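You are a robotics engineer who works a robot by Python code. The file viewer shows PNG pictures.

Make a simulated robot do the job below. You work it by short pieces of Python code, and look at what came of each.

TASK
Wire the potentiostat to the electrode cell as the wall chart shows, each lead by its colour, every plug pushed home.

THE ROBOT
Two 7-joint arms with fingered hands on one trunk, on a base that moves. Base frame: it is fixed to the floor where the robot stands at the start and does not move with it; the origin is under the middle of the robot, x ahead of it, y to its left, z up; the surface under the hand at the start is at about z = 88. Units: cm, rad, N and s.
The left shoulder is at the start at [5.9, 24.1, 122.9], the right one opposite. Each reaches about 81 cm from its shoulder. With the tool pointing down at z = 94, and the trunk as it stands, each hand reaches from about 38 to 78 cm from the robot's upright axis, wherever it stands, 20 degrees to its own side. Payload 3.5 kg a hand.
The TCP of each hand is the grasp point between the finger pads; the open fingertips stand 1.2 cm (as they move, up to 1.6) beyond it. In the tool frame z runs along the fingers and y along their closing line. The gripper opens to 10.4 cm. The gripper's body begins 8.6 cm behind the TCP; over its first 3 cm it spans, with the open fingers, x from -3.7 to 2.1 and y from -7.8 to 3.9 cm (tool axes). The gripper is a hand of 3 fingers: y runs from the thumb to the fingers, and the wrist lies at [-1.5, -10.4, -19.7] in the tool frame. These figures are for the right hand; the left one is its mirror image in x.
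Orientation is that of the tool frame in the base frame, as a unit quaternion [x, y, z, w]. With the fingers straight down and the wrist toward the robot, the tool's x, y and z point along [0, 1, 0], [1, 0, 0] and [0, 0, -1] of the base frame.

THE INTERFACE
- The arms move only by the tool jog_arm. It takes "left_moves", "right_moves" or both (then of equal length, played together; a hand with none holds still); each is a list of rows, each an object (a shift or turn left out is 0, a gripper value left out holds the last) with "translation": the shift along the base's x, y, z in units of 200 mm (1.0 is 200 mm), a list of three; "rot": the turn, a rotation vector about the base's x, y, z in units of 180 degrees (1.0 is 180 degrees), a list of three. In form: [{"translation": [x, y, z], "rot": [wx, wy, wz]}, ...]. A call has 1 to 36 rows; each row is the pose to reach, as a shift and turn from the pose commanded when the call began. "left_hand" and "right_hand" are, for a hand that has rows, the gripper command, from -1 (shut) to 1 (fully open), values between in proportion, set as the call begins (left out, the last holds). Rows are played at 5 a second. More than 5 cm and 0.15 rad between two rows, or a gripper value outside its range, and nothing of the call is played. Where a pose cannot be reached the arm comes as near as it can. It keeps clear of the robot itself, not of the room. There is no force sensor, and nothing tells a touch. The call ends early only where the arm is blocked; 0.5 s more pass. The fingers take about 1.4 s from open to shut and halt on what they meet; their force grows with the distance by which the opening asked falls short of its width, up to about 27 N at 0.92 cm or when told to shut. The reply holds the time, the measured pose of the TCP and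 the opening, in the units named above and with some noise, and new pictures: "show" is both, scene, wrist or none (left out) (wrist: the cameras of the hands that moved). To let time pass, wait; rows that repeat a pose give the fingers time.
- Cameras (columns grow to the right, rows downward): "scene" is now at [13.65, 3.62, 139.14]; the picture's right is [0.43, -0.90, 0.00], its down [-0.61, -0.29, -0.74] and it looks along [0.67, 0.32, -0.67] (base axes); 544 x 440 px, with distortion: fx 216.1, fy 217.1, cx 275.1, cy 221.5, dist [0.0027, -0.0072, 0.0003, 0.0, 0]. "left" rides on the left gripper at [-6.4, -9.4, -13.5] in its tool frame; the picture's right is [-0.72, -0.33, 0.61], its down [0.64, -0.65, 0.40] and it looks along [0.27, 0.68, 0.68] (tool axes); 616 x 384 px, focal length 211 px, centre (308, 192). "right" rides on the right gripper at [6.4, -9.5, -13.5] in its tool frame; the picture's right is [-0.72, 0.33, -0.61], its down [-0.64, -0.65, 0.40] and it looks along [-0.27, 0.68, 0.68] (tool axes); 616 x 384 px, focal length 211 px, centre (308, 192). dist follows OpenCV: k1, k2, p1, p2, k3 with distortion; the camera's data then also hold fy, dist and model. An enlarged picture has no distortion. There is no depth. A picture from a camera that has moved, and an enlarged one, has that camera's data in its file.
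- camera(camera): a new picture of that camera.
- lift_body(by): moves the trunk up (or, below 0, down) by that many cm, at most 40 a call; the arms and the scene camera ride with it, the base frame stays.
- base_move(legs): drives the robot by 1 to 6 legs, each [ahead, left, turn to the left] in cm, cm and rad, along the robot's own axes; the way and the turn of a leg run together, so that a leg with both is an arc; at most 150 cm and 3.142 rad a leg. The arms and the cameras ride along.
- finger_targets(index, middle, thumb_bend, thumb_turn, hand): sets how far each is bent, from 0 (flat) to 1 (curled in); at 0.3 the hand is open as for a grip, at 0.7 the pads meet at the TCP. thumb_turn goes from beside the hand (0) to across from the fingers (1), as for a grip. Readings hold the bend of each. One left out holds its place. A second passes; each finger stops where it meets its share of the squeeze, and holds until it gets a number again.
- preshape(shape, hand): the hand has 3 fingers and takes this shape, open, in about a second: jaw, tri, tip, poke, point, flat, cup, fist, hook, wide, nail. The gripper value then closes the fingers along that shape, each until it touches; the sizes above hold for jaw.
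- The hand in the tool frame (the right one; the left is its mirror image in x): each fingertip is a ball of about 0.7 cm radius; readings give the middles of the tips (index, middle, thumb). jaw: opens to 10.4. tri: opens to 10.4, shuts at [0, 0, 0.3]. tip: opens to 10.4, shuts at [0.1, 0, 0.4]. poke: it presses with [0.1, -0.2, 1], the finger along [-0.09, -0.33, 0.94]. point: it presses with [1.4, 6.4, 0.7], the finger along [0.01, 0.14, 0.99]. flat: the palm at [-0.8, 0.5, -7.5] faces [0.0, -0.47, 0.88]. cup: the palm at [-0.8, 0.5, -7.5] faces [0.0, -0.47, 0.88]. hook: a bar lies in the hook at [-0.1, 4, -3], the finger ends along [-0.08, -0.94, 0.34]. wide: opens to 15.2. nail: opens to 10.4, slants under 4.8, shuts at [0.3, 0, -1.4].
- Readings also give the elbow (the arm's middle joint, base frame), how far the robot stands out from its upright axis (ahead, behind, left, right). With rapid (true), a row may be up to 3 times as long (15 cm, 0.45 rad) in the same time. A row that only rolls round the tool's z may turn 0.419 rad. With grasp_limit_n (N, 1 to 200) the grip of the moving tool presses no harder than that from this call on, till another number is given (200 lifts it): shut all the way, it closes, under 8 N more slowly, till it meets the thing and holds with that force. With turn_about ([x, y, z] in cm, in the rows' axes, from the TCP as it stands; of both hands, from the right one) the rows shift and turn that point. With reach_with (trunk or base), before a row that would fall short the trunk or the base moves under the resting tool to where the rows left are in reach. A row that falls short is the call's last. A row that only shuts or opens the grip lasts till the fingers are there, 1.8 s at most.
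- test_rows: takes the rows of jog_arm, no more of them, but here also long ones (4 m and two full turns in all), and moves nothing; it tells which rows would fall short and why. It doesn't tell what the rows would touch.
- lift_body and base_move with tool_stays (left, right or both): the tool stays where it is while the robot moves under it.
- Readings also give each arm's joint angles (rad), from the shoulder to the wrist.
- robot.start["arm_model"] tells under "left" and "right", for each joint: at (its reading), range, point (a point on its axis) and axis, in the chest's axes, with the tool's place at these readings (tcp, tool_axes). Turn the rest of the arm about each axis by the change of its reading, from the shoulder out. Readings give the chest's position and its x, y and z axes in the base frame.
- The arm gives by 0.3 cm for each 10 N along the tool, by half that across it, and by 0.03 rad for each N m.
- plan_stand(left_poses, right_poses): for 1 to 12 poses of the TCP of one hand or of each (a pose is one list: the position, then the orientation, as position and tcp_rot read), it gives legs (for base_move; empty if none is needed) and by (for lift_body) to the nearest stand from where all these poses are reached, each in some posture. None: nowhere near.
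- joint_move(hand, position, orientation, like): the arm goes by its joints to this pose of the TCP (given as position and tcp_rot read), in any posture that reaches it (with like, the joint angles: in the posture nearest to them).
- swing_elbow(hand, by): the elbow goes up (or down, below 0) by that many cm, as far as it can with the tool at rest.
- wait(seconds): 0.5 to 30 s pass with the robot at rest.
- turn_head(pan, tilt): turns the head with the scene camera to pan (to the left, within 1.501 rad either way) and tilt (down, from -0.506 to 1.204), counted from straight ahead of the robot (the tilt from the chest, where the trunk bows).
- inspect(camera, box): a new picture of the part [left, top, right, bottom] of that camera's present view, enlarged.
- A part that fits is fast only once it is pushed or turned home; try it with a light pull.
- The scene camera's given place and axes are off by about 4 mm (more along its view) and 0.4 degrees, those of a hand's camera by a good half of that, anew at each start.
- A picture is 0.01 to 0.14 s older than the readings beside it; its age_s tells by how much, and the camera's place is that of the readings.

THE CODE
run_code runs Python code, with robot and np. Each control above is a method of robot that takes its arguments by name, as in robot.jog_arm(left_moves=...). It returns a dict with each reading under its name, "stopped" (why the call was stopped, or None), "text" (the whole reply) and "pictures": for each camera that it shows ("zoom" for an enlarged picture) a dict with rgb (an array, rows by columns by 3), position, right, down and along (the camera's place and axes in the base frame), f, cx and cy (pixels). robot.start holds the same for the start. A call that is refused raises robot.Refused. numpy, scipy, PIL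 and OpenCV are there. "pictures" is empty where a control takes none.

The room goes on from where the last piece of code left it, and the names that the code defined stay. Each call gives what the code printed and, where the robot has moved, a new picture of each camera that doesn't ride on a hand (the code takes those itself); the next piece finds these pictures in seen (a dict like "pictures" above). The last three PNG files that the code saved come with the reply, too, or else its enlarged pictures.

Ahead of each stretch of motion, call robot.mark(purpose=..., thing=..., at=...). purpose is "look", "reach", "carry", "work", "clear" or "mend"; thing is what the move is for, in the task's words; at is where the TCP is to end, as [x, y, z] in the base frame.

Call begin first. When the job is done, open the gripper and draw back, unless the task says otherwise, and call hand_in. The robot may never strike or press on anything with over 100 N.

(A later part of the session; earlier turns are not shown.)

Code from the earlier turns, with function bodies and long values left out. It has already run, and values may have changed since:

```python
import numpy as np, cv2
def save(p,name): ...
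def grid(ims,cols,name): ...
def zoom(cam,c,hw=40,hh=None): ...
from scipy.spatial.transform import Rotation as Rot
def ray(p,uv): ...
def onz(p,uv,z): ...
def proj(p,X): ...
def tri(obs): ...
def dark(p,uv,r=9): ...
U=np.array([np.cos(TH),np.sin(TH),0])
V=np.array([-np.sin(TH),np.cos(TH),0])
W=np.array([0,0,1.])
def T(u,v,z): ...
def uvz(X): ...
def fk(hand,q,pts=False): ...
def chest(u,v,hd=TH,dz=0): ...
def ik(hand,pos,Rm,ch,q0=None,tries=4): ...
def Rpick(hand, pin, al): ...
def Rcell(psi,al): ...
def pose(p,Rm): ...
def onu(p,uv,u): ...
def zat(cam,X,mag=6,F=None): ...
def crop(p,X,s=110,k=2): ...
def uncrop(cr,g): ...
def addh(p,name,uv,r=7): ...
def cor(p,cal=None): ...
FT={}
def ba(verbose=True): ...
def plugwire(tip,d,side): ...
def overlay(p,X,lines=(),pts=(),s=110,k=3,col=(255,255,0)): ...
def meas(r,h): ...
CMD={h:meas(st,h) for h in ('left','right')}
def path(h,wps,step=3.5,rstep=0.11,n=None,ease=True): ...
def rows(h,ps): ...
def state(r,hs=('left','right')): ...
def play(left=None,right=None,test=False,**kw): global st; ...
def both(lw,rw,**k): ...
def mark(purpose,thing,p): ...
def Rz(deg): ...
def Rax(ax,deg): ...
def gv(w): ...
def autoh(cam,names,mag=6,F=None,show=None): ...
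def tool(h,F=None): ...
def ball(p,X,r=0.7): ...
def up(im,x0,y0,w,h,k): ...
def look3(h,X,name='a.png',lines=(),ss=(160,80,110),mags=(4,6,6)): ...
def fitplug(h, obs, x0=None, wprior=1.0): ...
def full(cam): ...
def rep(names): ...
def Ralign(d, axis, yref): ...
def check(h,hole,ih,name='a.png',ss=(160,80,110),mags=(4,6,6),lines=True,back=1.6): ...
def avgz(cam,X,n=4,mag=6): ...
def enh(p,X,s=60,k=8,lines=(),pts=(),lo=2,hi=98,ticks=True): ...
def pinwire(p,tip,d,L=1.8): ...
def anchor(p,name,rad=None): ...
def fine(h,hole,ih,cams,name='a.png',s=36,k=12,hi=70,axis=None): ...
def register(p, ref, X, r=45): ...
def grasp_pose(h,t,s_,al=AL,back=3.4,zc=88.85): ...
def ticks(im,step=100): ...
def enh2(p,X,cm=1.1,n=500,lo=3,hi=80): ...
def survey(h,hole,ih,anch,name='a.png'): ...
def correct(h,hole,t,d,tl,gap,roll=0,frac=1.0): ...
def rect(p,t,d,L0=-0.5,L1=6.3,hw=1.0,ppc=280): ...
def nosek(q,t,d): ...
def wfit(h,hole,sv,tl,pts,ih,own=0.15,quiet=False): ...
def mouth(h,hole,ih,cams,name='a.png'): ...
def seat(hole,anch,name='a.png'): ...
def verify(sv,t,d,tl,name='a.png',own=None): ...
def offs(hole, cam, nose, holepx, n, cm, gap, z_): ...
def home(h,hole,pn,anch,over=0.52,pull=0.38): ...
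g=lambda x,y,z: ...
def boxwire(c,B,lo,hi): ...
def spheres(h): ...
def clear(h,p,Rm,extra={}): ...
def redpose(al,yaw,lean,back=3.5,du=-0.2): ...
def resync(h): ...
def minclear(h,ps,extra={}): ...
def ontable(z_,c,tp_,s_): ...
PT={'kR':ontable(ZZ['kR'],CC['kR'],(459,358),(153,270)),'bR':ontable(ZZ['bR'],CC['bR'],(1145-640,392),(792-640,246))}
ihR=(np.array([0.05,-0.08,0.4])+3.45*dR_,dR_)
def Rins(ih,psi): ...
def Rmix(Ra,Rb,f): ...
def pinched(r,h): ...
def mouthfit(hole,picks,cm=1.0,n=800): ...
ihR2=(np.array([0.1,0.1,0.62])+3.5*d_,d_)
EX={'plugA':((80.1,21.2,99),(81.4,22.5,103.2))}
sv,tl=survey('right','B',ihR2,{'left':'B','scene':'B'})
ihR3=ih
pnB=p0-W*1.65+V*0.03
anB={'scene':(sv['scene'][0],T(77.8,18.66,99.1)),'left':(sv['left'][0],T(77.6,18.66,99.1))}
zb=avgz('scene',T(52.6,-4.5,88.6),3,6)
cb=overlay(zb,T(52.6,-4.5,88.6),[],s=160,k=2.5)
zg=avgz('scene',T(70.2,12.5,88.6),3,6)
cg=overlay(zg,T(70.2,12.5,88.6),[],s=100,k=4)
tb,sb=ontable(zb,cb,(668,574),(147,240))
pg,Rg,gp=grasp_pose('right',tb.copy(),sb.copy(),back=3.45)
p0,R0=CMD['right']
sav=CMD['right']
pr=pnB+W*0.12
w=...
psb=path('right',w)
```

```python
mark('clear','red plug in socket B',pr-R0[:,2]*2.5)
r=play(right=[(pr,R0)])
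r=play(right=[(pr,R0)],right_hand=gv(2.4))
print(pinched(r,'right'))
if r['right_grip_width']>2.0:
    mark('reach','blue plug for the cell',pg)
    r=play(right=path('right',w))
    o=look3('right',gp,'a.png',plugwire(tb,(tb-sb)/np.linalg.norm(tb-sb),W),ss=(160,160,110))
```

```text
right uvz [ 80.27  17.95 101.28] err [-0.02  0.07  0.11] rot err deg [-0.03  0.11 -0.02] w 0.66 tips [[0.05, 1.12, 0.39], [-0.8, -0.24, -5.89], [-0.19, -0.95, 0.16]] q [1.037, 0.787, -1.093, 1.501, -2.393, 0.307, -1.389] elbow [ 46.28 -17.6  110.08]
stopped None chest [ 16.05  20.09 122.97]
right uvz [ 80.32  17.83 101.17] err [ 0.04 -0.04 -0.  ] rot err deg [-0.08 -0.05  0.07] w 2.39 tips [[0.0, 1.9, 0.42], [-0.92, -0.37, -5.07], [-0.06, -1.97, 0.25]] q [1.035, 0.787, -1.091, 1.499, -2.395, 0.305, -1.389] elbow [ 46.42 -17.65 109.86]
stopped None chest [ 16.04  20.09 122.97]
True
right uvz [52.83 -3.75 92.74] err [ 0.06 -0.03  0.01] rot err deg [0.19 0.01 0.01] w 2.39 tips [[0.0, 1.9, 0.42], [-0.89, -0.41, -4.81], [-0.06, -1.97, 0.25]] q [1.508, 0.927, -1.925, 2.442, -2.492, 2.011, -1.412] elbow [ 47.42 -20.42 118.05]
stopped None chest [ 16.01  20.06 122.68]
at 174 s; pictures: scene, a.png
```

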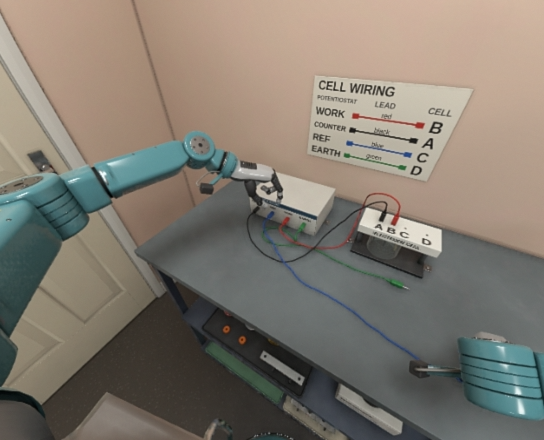

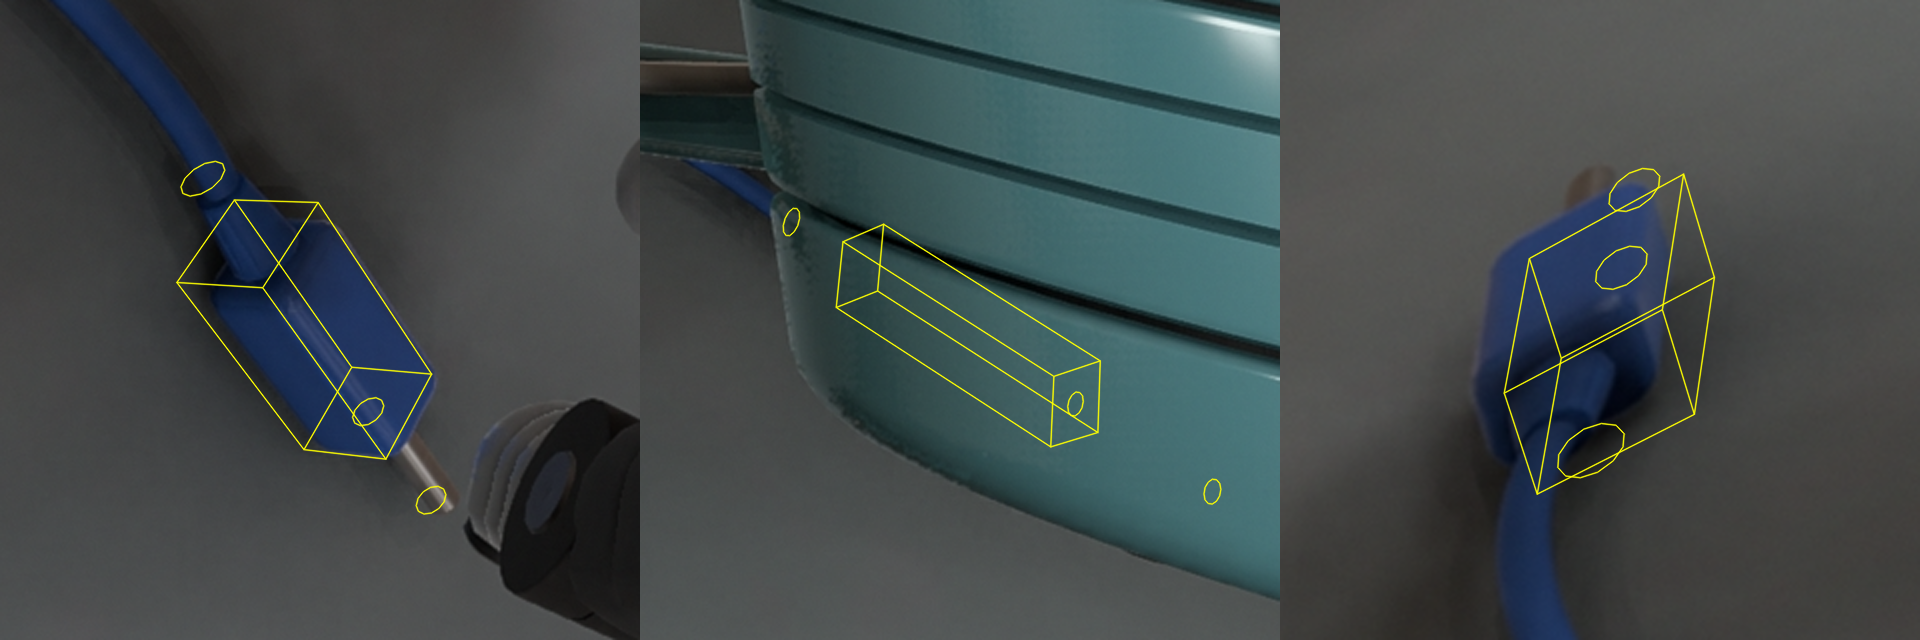

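```python
t2,s2=ontable(o['right'][0],o['right'][1],(454,504),(224,191))
tb2,sb2=0.75*t2+0.25*tb,0.75*s2+0.25*sb
pg,Rg,gp=grasp_pose('right',tb2.copy(),sb2.copy(),back=3.45)
print(uvz(pg),uvz(gp))
ihm=((ihR2[0]+ihR[0])/2,(ihR2[1]+ihR[1])/np.linalg.norm(ihR2[1]+ihR[1]))
print(ihR,ihR2,ihR3)
Ri=Rins(ihR2,80);pC=FT['C']+W*1.1-Ri@ihR2[0]
sav=CMD['right'];CMD['right']=(pg,Rg)
wc=[(pg+W*4,Rg),(T(60,1,99.5),Rmix(Rg,Ri,0.35)),(T(73,9.5,107),Rmix(Rg,Ri,0.85)),(pC+W*1.6-U*0.8,Ri),(pC,Ri)]
psc=path('right',wc);print(len(psc),minclear('right',psc,EX))
for p_,R_ in psc: print(uvz(p_+R_@ihR2[0]),end='; ')
CMD['right']=sav
play(right=[(pg,Rg)]+psc,test=True)
```

```text
[52.33 -7.82 88.6 ] [53.12 -1.95 88.6 ] len 5.92
[52.86 -4.02 89.23] [52.78 -4.19 88.85]
(array([-2.97, -0.08,  2.07]), array([-0.87,  0.  ,  0.48])) (array([-3.11,  0.1 ,  2.02]), array([-0.92,  0.  ,  0.4 ])) (array([-3.29,  0.4 ,  2.21]), array([-0.92,  0.02,  0.38]))
20 {'wall': (18.6, 'iPIP', 19), 'pot': (24.8, 'tIP', 19), 'lid': (3.6, 'mPIP', 19), 'cellbody': (5.8, 'mPIP', 19), 'table': (3.2, 'tIP', 0), 'plugA': (6.7, 'tIP', 19), 'plugB': (3.9, 'tIP', 19)}
[52.45 -7.7  90.86]; [52.45 -7.7  92.99]; [52.76 -7.45 94.18]; [53.76 -6.66 95.11]; [55.23 -5.51 95.78]; [56.94 -4.16 96.32]; [58.67 -2.77 96.87]; [60.21 -1.51 97.56]; [61.69 -0.3  98.45]; [63.2   0.92 99.44]; [ 64.77   2.18 100.47]; [ 66.41   3.52 101.45]; [ 68.14   4.95 102.3 ]; [ 70.     6.52 102.94]; [ 72.     8.24 103.28]; [ 74.31  10.36 103.24]; [ 77.01  13.12 102.83]; [ 79.04  14.94 102.24]; [ 80.15  15.47 101.53]; [ 80.72  15.44 100.21]; every row is in reach
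right fingertips at the last pose, as now bent (base frame): [[72.4, 42.3, 103.6], [71.0, 36.8, 104.9], [68.5, 41.5, 103.7]]
at 174 s; pictures: scene
```

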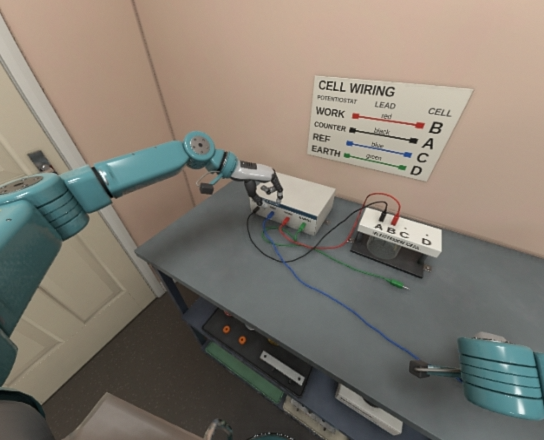

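```python
mark('reach','blue plug for the cell',pg)
r=play(right=[(pg+W*1.8,Rg),(pg+W*0.6,Rg),(pg,Rg)])
r=play(right=[(pg,Rg)],right_hand=-1)
print(pinched(r,'right'))
o=look3('right',gp,'a.png',plugwire(tb2,(tb2-sb2)/np.linalg.norm(tb2-sb2),W),ss=(180,160,110))
```

```text
right uvz [52.85 -3.93 89.27] err [-0.01  0.09  0.04] rot err deg [ 0.13 -0.4  -0.16] w 2.39 tips [[0.0, 1.9, 0.42], [-0.89, -0.41, -4.81], [-0.06, -1.97, 0.25]] q [1.55, 0.876, -2.114, 2.375, -2.548, 1.902, -1.323] elbow [ 48.29 -19.17 118.45]
stopped None chest [ 15.98  20.08 122.67]
right uvz [52.9  -3.93 89.32] err [0.04 0.1  0.09] rot err deg [ 0.22 -0.47 -0.14] w 1.09 tips [[0.02, 1.23, 0.53], [-0.89, -0.41, -4.77], [-0.04, -1.53, 0.3]] q [1.552, 0.876, -2.114, 2.375, -2.55, 1.904, -1.321] elbow [ 48.29 -19.17 118.45]
stopped None chest [ 15.99  20.07 122.67]
True
at 175 s; pictures: scene, a.png
```

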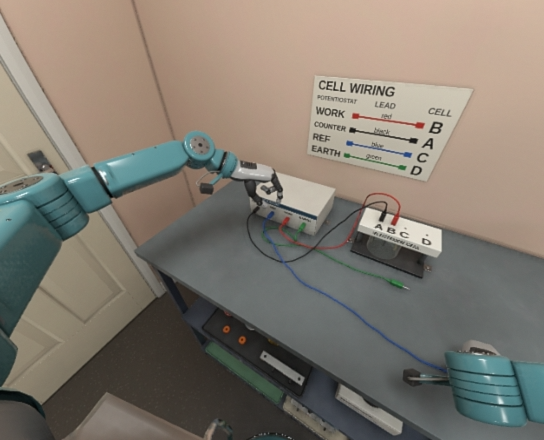

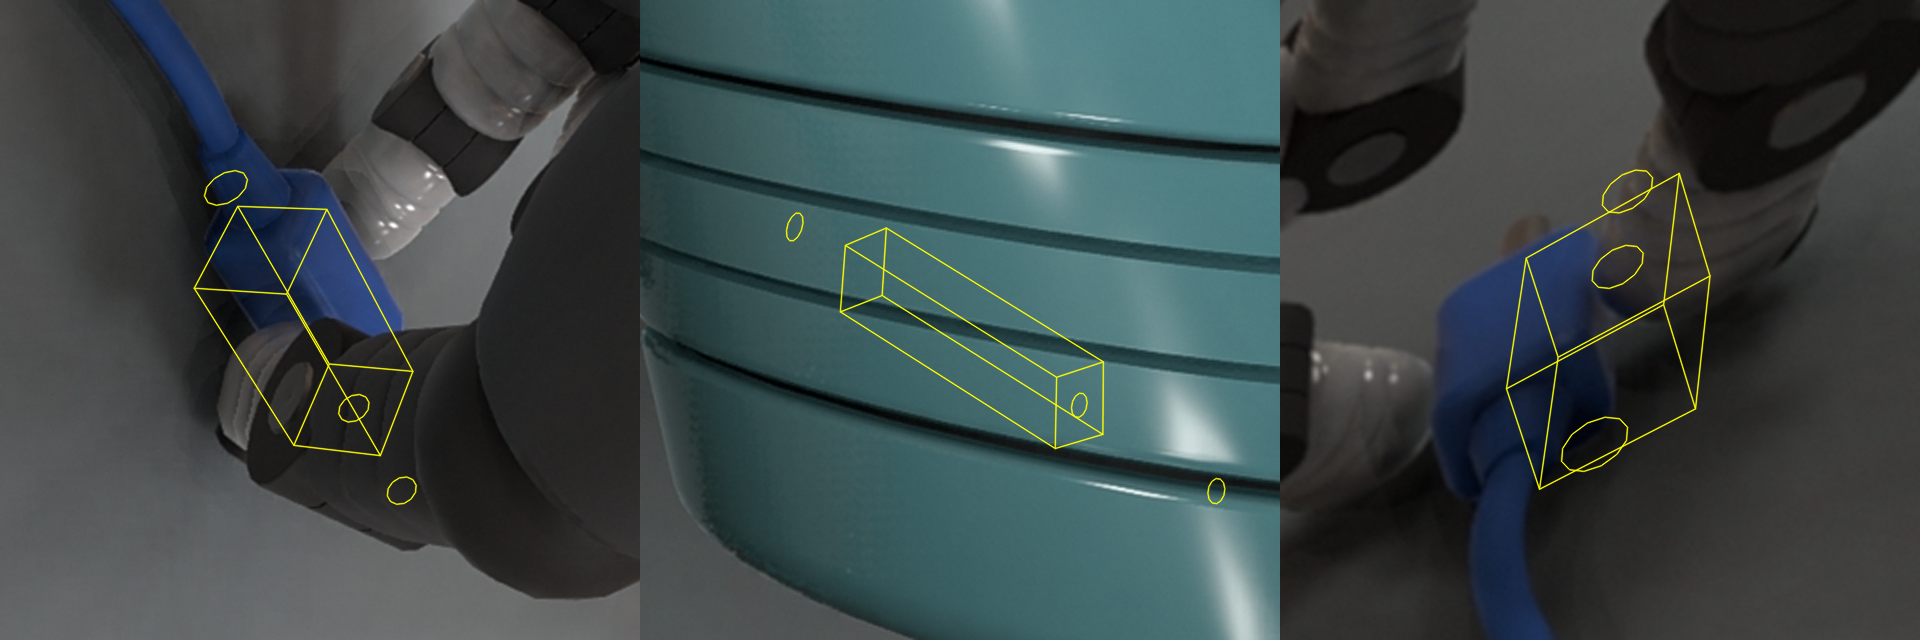

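```python
zC={'scene':avgz('scene',FT['C'],2),'left':avgz('left',FT['C'],2)}
mark('carry','blue plug to socket C',pC)
r=play(right=path('right',wc))
anC={'left':(zC['left'],T(77.6,15.44,99.1))}
sv,tl=survey('right','C',ihR2,{'left':'C','scene':'C'})
```

```text
right uvz [ 80.44  14.82 103.75] err [-0.07 -0.04 -0.12] rot err deg [ 0.04  0.01 -0.1 ] w 0.75 tips [[0.16, 1.02, 0.45], [-0.96, -0.2, -5.99], [0.36, -1.12, 0.19]] q [1.312, 0.929, -1.445, 1.557, -2.559, 0.209, -1.018] elbow [ 46.75 -20.61 115.63]
stopped None chest [ 15.96  20.18 122.86]
anchor C [-8.05 -7.02]
anchor C [-0.07  0.03]
at 181 s; pictures: scene, a.png
```

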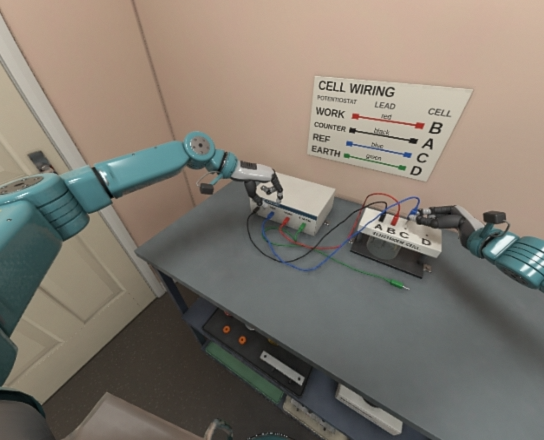

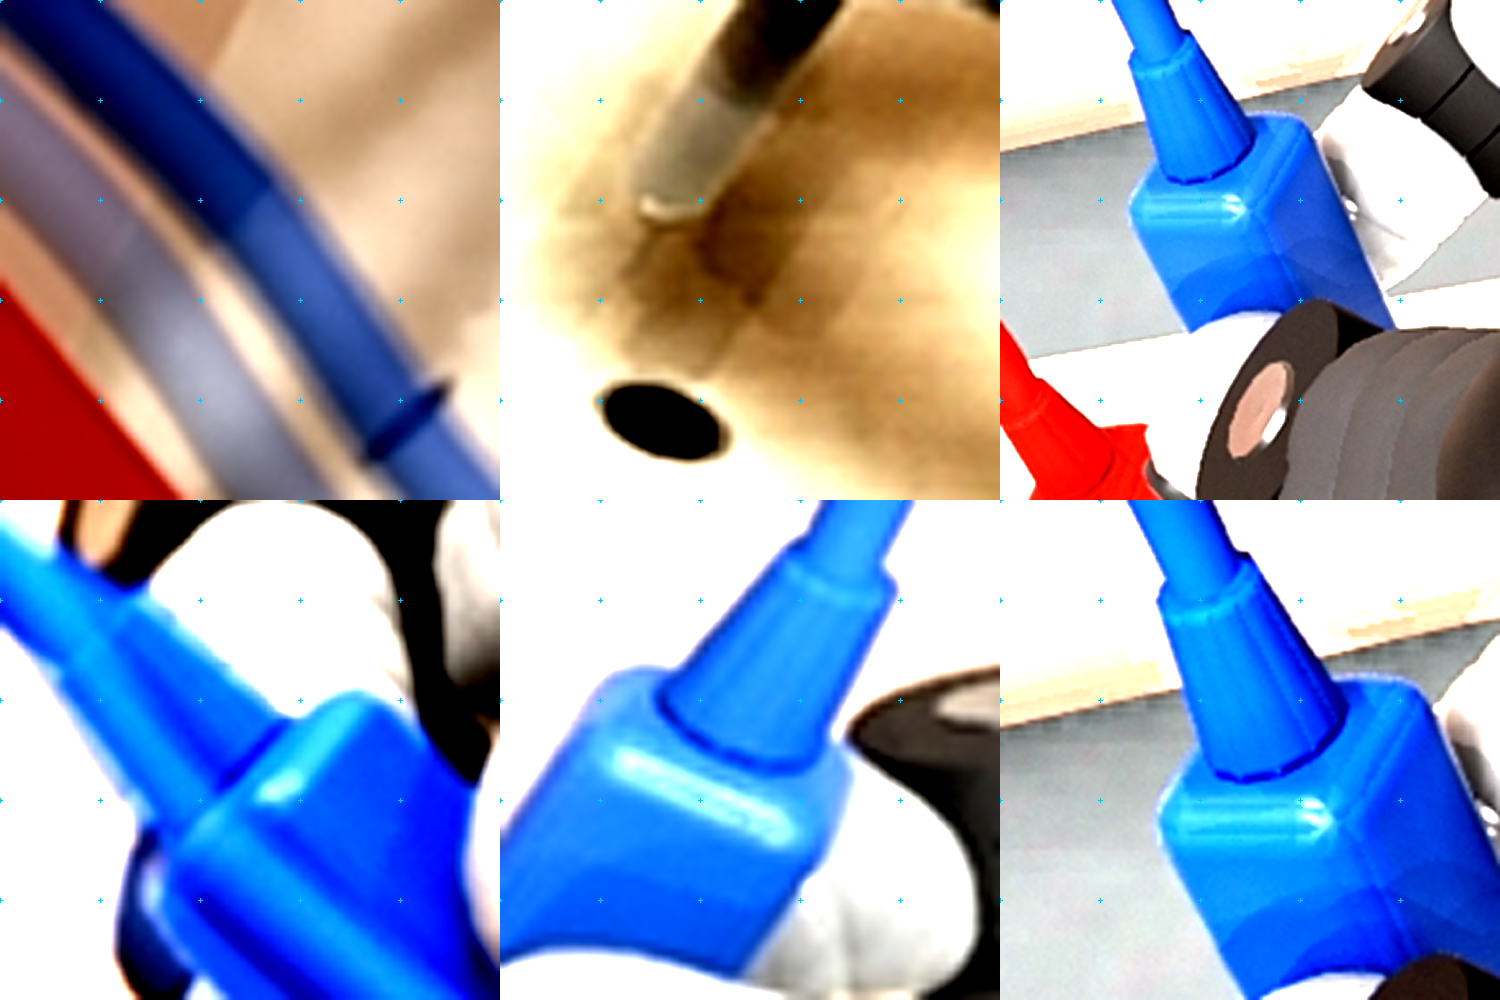

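```python
z1=avgz('left',FT['C']+W*3,2,4);z2=avgz('scene',FT['C']+W*3,2,6)
c1=overlay(z1,FT['C']+W*3,[],pts=[FT['C']],s=190,k=2.4);c2=overlay(z2,FT['C']+W*3,[],pts=[FT['C']],s=190,k=2.4)
grid([c1[0],c2[0]],2,'a.png')
from PIL import Image
F=robot.camera(camera='left')['pictures']['left'];Image.fromarray(np.asarray(F['rgb'],np.uint8)).resize((1848,1152),Image.LANCZOS).save('b.png')
```

```text
at 181 s; pictures: a.png, b.png
```

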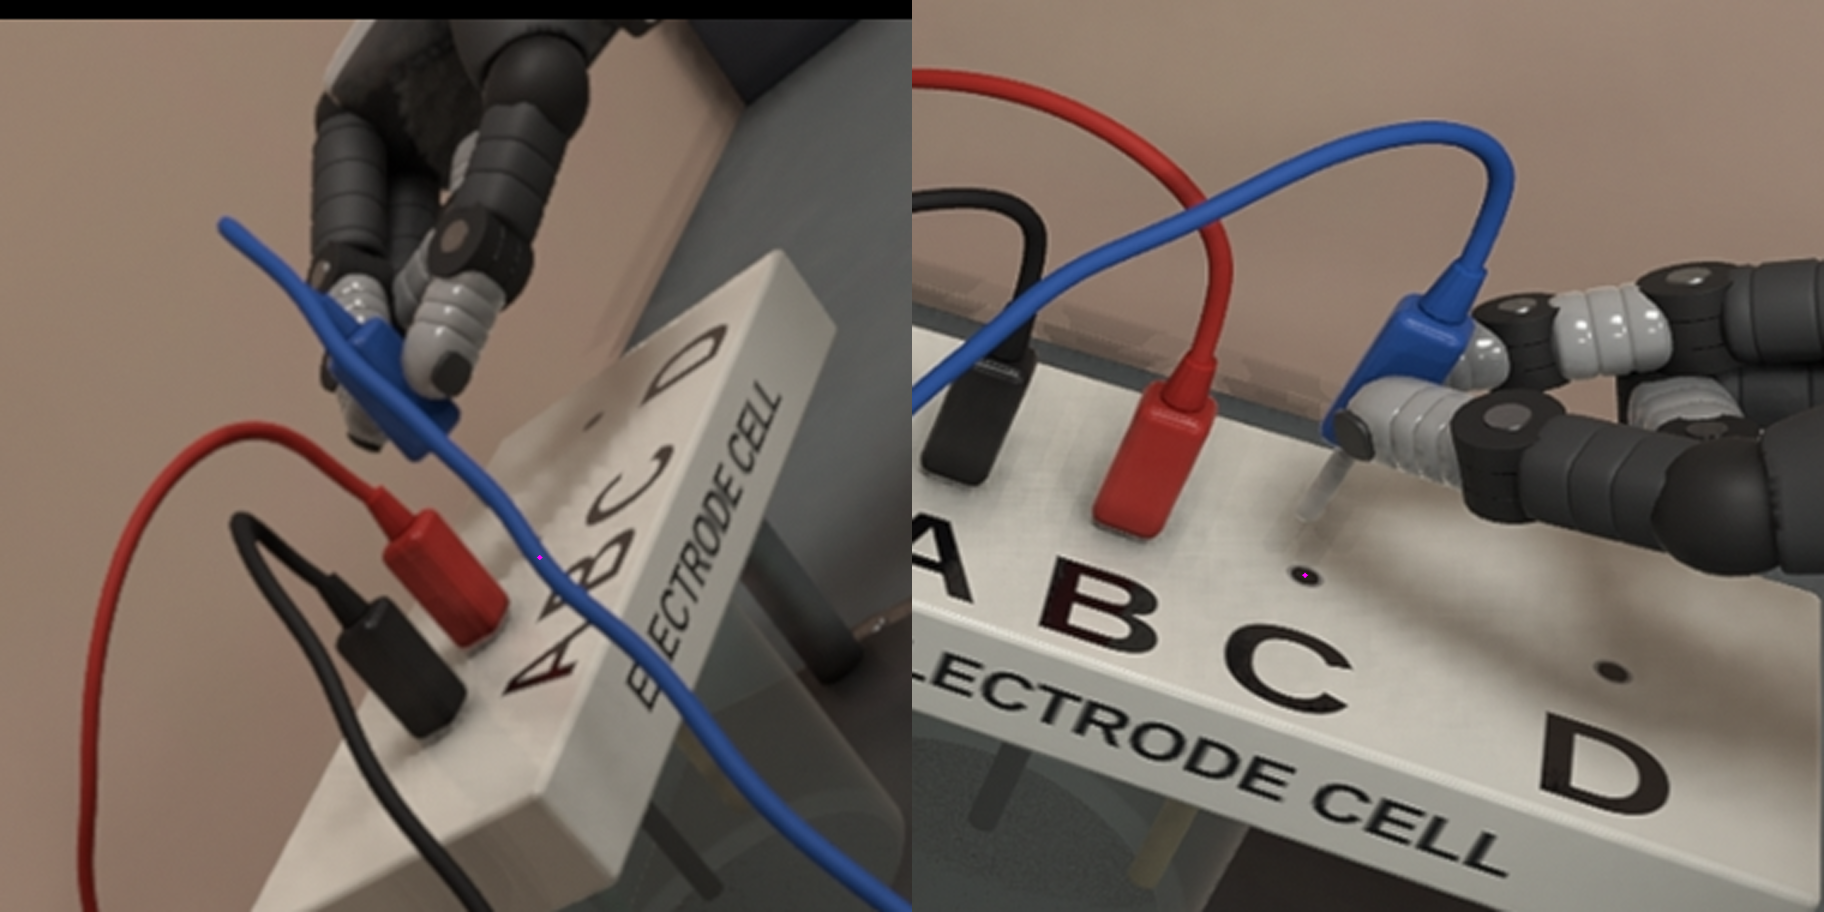

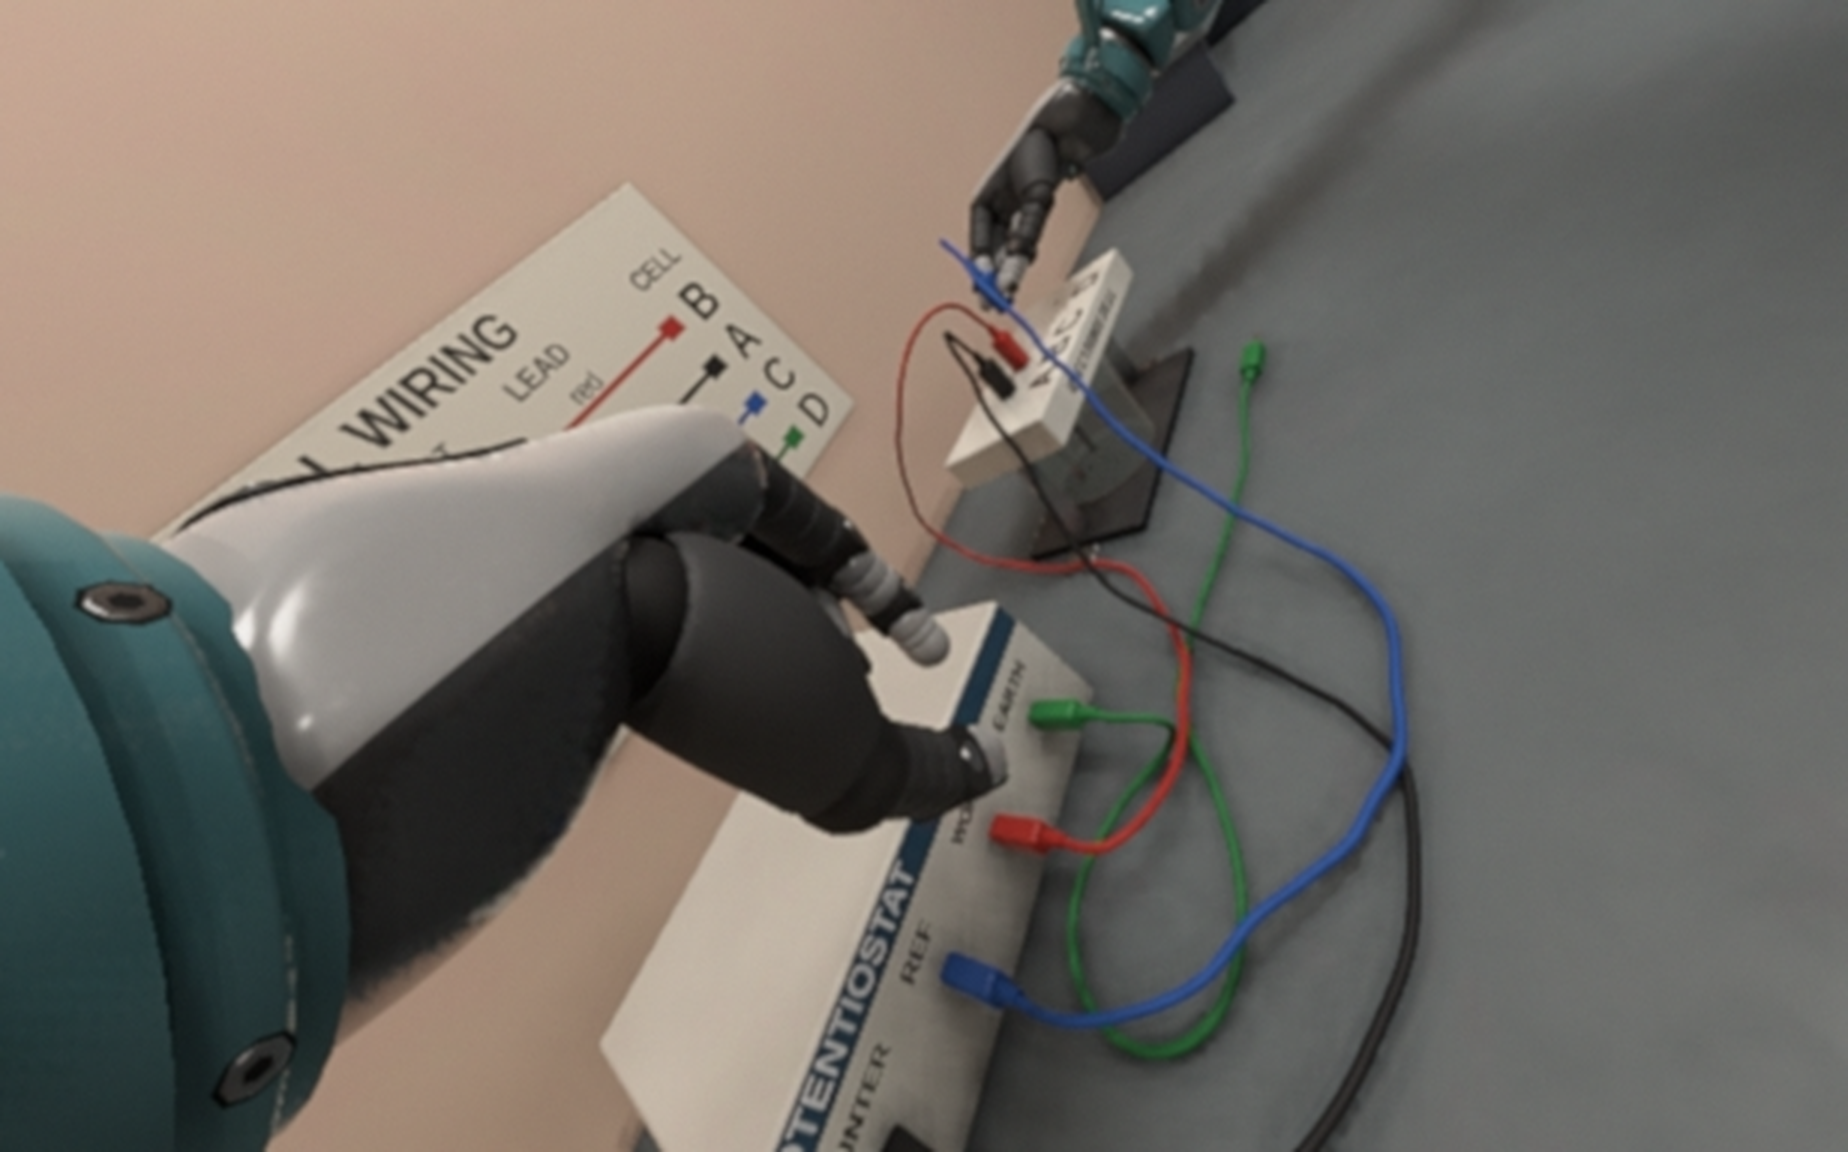

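```python
zC['left']=anchor(zC['left'],'C')
pts=[('scene',1,'n',(665,222)),('scene',1,'a',(790,10)),('scene',2,'s',(843,566)),('scene',2,'b',(745,725)),('right',2,'s',(1205,585)),('right',2,'b',(1272,735))]
t,d,ih=wfit('right','C',sv,tl,pts,ihR2,own=0.15)
t,d,ih=wfit('right','C',sv,tl,pts+[('left',2,'s',(100,630))],ihR2,own=0.15)
print(uvz(z1['position']), uvz(CMD['left'][0]))
ps=[(CMD['left'][0]-U*x,CMD['left'][1]) for x in (2,4,6)]
print(minclear('left',ps));play(left=ps,test=True)
```

```text
anchor C [-0.65 -2.73]
tip-hole [-0.18  0.46  1.4 ] sd [0.16 0.03 0.11] dir [-0.113, 0.092, -0.989] own shift [-0.06 -0.   -0.08] res [[-0.02, -0.01], [-0.03], [-0.0, 0.0], [-0.03, 0.01], [-0.01, -0.0], [0.02, -0.0]]
in hand (array([-2.52, -0.16,  2.23]), array([-0.88, -0.13,  0.46]))
tip-hole [-0.26  0.47  1.46] sd [0.07 0.02 0.03] dir [-0.093, 0.092, -0.991] own shift [ 0.02 -0.1  -0.07] res [[-0.02, -0.02], [-0.03], [0.0, 0.04], [-0.03, 0.04], [-0.01, 0.0], [0.02, -0.0], [-0.05, -0.01]]
in hand (array([-2.46, -0.24,  2.2 ]), array([-0.88, -0.11,  0.46]))
[ 52.94  55.82 113.82] [ 66.48  49.39 104.38]
{'wall': (35.4, 'mPIP', 0), 'pot': (13.6, 'mPIP', 0), 'lid': (24.1, 'iPIP', 0), 'cellbody': (24.5, 'iPIP', 0), 'table': (15.6, 'tIP', 0)}
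every row is in reach
left fingertips at the last pose, as now bent (base frame): [[41.6, 66.2, 104.6], [38.7, 69.0, 108.6], [38.4, 68.1, 103.4]]
at 181 s; pictures: scene
```

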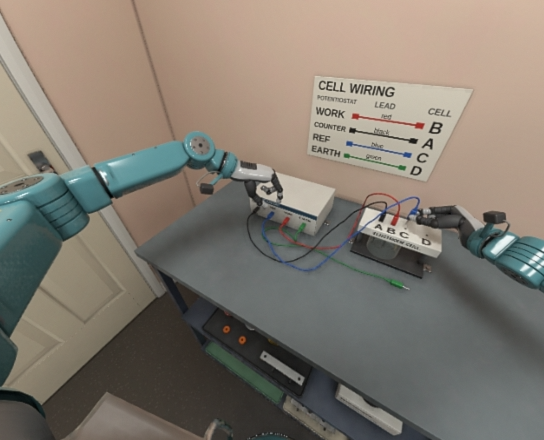

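```python
ihB=ih
p,R=correct('right','C',t,d,tl,0.6,frac=0.9)
mark('carry','blue plug to socket C',p)
psr=path('right',[(p,R)],n=3)+[(p,R)]
psl=path('left',[(CMD['left'][0]-U*5,CMD['left'][1])],n=3);psl=psl+[psl[-1]]
print(minclear('right',psr,EX))
r=play(right=psr,left=psl)
sv,tl=survey('right','C',ihB,{'left':'C'})
```

```text
{'wall': (18.6, 'iPIP', 0), 'pot': (24.7, 'tIP', 2), 'lid': (3.2, 'mPIP', 2), 'cellbody': (5.4, 'mPIP', 2), 'table': (14.3, 'mPIP', 2), 'plugA': (6.7, 'tIP', 0), 'plugB': (3.9, 'tIP', 0)}
left uvz [ 61.32  49.25 104.3 ] err [-0.16 -0.14 -0.08] rot err deg [ 0.09 -0.03  0.11] w 2.46 tips [[-0.02, 1.88, 0.37], [0.95, -0.35, -4.7], [-0.03, -2.02, 0.27]] q [1.475, 0.997, -1.398, 1.632, 2.075, -0.738, -0.763] elbow [ 25.1   71.23 119.26]
right uvz [ 80.52  14.64 103.01] err [ 0.01 -0.01 -0.07] rot err deg [ 0.05  0.21 -0.31] w 0.75 tips [[0.08, 0.89, 0.48], [-0.95, -0.28, -5.91], [-0.05, -1.32, 0.27]] q [1.199, 0.915, -1.306, 1.573, -2.627, 0.271, -1.14] elbow [ 46.29 -20.65 113.65]
stopped None chest [ 15.97  20.06 122.97]
anchor C [-2.84 -2.69]
at 182 s; pictures: scene, a.png
```

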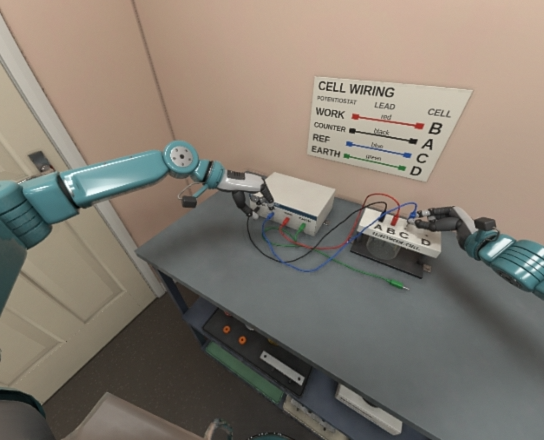

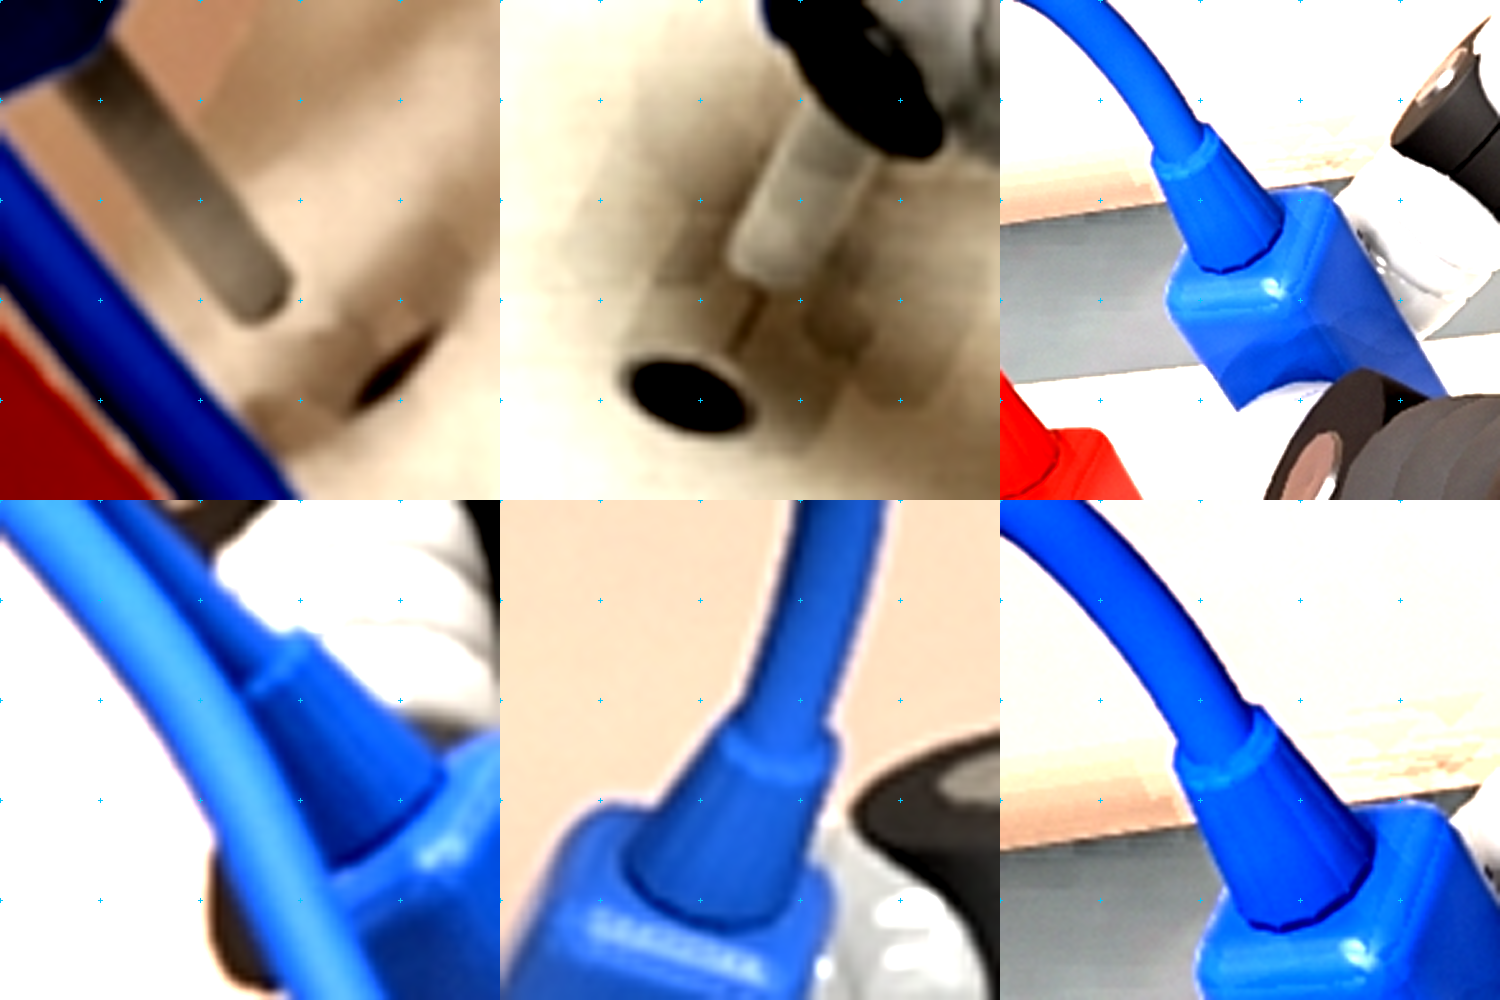

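```python
pts=[('left',1,'n',(279,314)),('left',1,'a',(130,115)),('left',2,'s',(270,665)),('left',2,'b',(380,815)),('scene',1,'n',(757,285)),('scene',1,'a',(830,150)),('scene',2,'s',(785,730)),('scene',2,'b',(713,880)),('right',2,'s',(1218,738)),('right',2,'b',(1300,868))]
t,d,ih=wfit('right','C',sv,tl,pts,ihB,own=0.3)
print(uvz(CMD['right'][0]-tl[0]))
```

```text
tip-hole [ 0.35 -0.09  0.61] sd [0.03 0.02 0.02] dir [0.1, -0.014, -0.995] own shift [ 0.06 -0.03  0.01] res [[-0.01, 0.0], [0.03], [-0.07, -0.03], [-0.0, 0.01], [-0.01, 0.04], [-0.01], [-0.0, 0.05], [-0.03, 0.01], [-0.0, -0.0], [0.01, 0.02]]
in hand (array([-2.64,  0.04,  2.2 ]), array([-0.89,  0.01,  0.46]))
[-0.07 -0.04  0.02]
at 182 s; pictures: none, as the robot has not moved
```

```python
ihB=ih
p,R=correct('right','C',t,d,tl,0.33,frac=0.8)
mark('carry','blue plug to socket C',p)
psr=path('right',[(p,R)],n=3)+[(p,R)]
r=play(right=psr)
sv2,tl2=survey('right','C',ihB,{'left':(sv['left'][0],T(77.6,15.44,99.1))})
```

```text
right uvz [ 80.48  14.7  102.62] err [ 0.05 -0.   -0.2 ] rot err deg [ 0.03 -0.08 -0.38] w 0.72 tips [[0.08, 0.89, 0.48], [-0.95, -0.28, -5.91], [0.14, -1.28, 0.15]] q [1.299, 0.92, -1.424, 1.555, -2.47, 0.267, -1.173] elbow [ 46.98 -20.46 115.45]
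stopped None chest [ 15.95  20.06 122.97]
register [-2.6  -2.87] 0.985
at 183 s; pictures: scene, a.png
```

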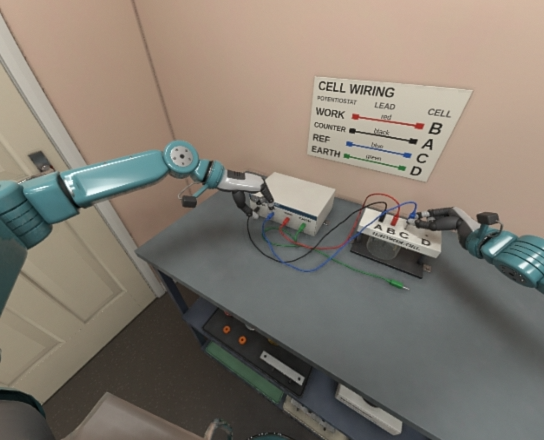

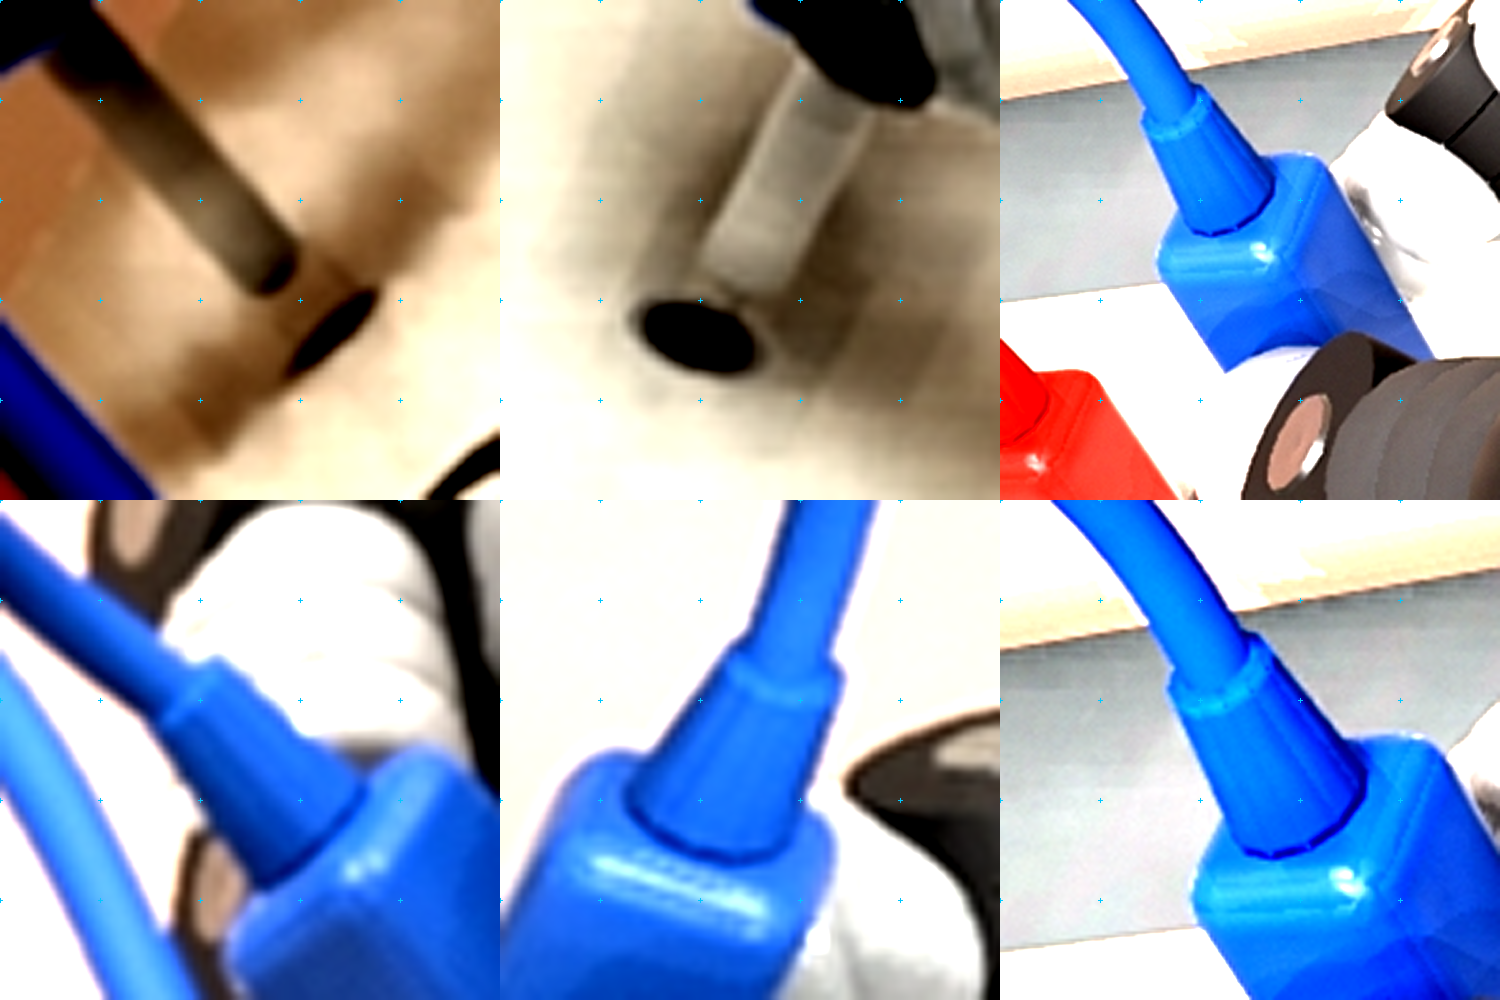

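```python
pts=[('left',1,'n',(284,284)),('left',1,'a',(115,100)),('left',2,'s',(185,690)),('left',2,'b',(305,835)),('scene',1,'n',(737,290)),('scene',1,'a',(825,115)),('scene',2,'s',(792,665)),('scene',2,'b',(712,815)),('right',2,'s',(1213,665)),('right',2,'b',(1292,795))]
t,d,ih=wfit('right','C',sv2,tl2,pts,ihB,own=0.3)
mouth('right','C',ih,['left','scene'])
```

```text
tip-hole [ 0.08 -0.06  0.39] sd [0.03 0.02 0.02] dir [0.014, -0.007, -1.0] own shift [ 0.05 -0.    0.01] res [[-0.02, 0.01], [-0.01], [-0.04, -0.01], [0.02, 0.02], [-0.01, 0.01], [-0.02], [-0.0, 0.02], [-0.0, 0.03], [-0.0, -0.0], [0.01, 0.01]]
in hand (array([-2.62,  0.06,  2.2 ]), array([-0.89, -0.  ,  0.46]))
at 183 s; pictures: a.png
```

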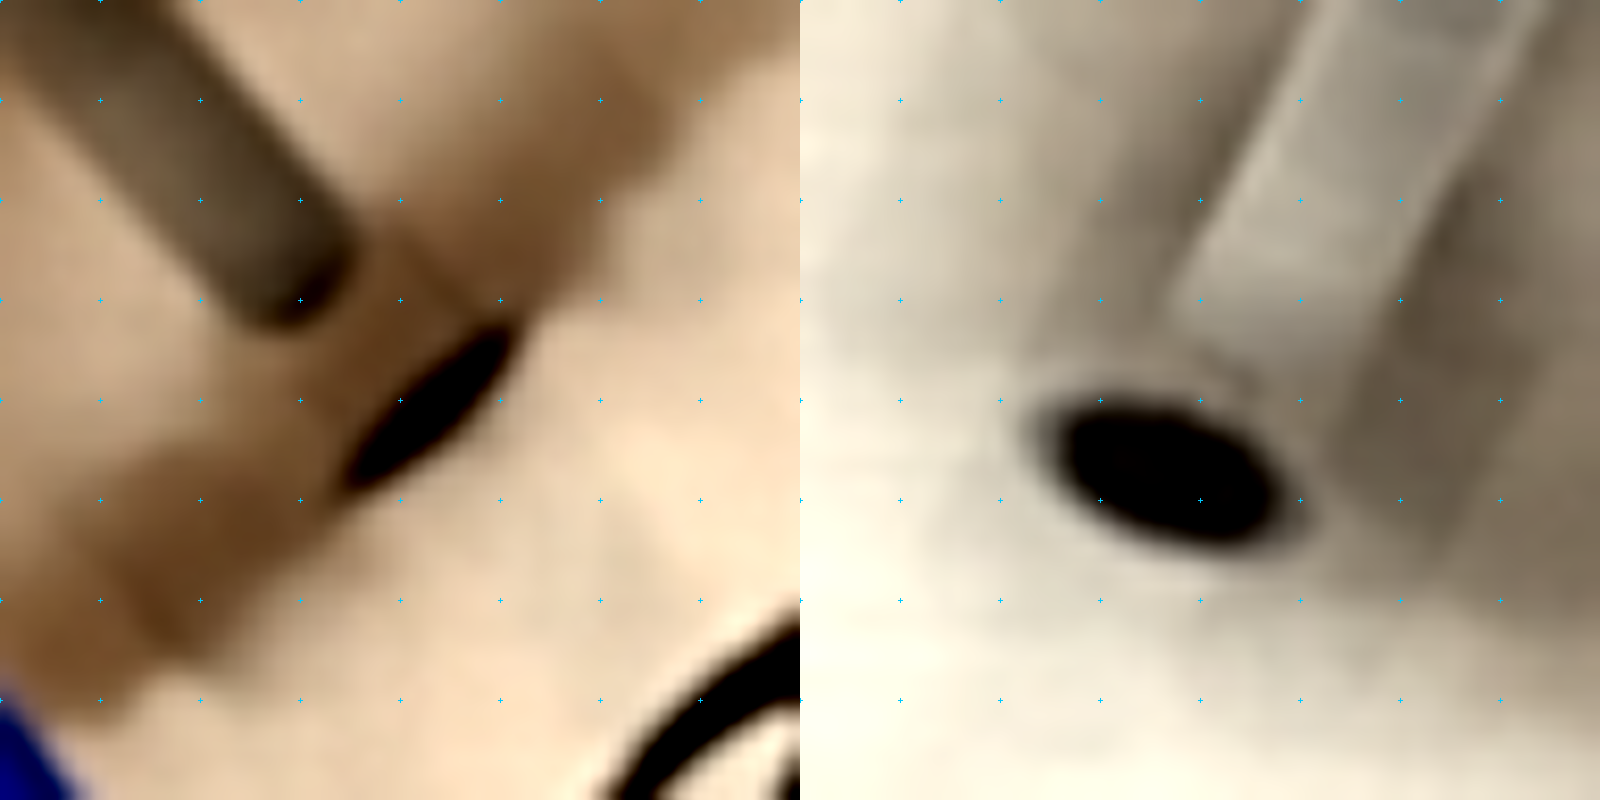

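```python
ihB=ih
p0,R0=CMD['right'];lat=V*0.09-U*0.08
mark('work','blue plug into socket C',p0+lat-W*2.3)
r=play(right=[(p0+lat-W*0.2,R0),(p0+lat-W*0.45,R0),(p0+lat-W*0.72,R0)])
sv3,tl3=survey('right','C',ihB,{'left':(sv['left'][0],T(77.6,15.44,99.1))})
mouth('right','C',ih,['left','scene'],'b.png')
```

```text
right uvz [ 80.37  14.8  102.06] err [ 0.02  0.   -0.04] rot err deg [ 0.04 -0.17 -0.24] w 0.72 tips [[0.08, 0.89, 0.48], [-0.95, -0.28, -5.91], [0.14, -1.28, 0.15]] q [1.269, 0.911, -1.403, 1.55, -2.498, 0.265, -1.164] elbow [ 46.85 -20.15 114.99]
stopped None chest [ 15.95  20.06 122.97]
register [-2.64 -2.72] 0.965
at 184 s; pictures: scene, a.png, b.png
```

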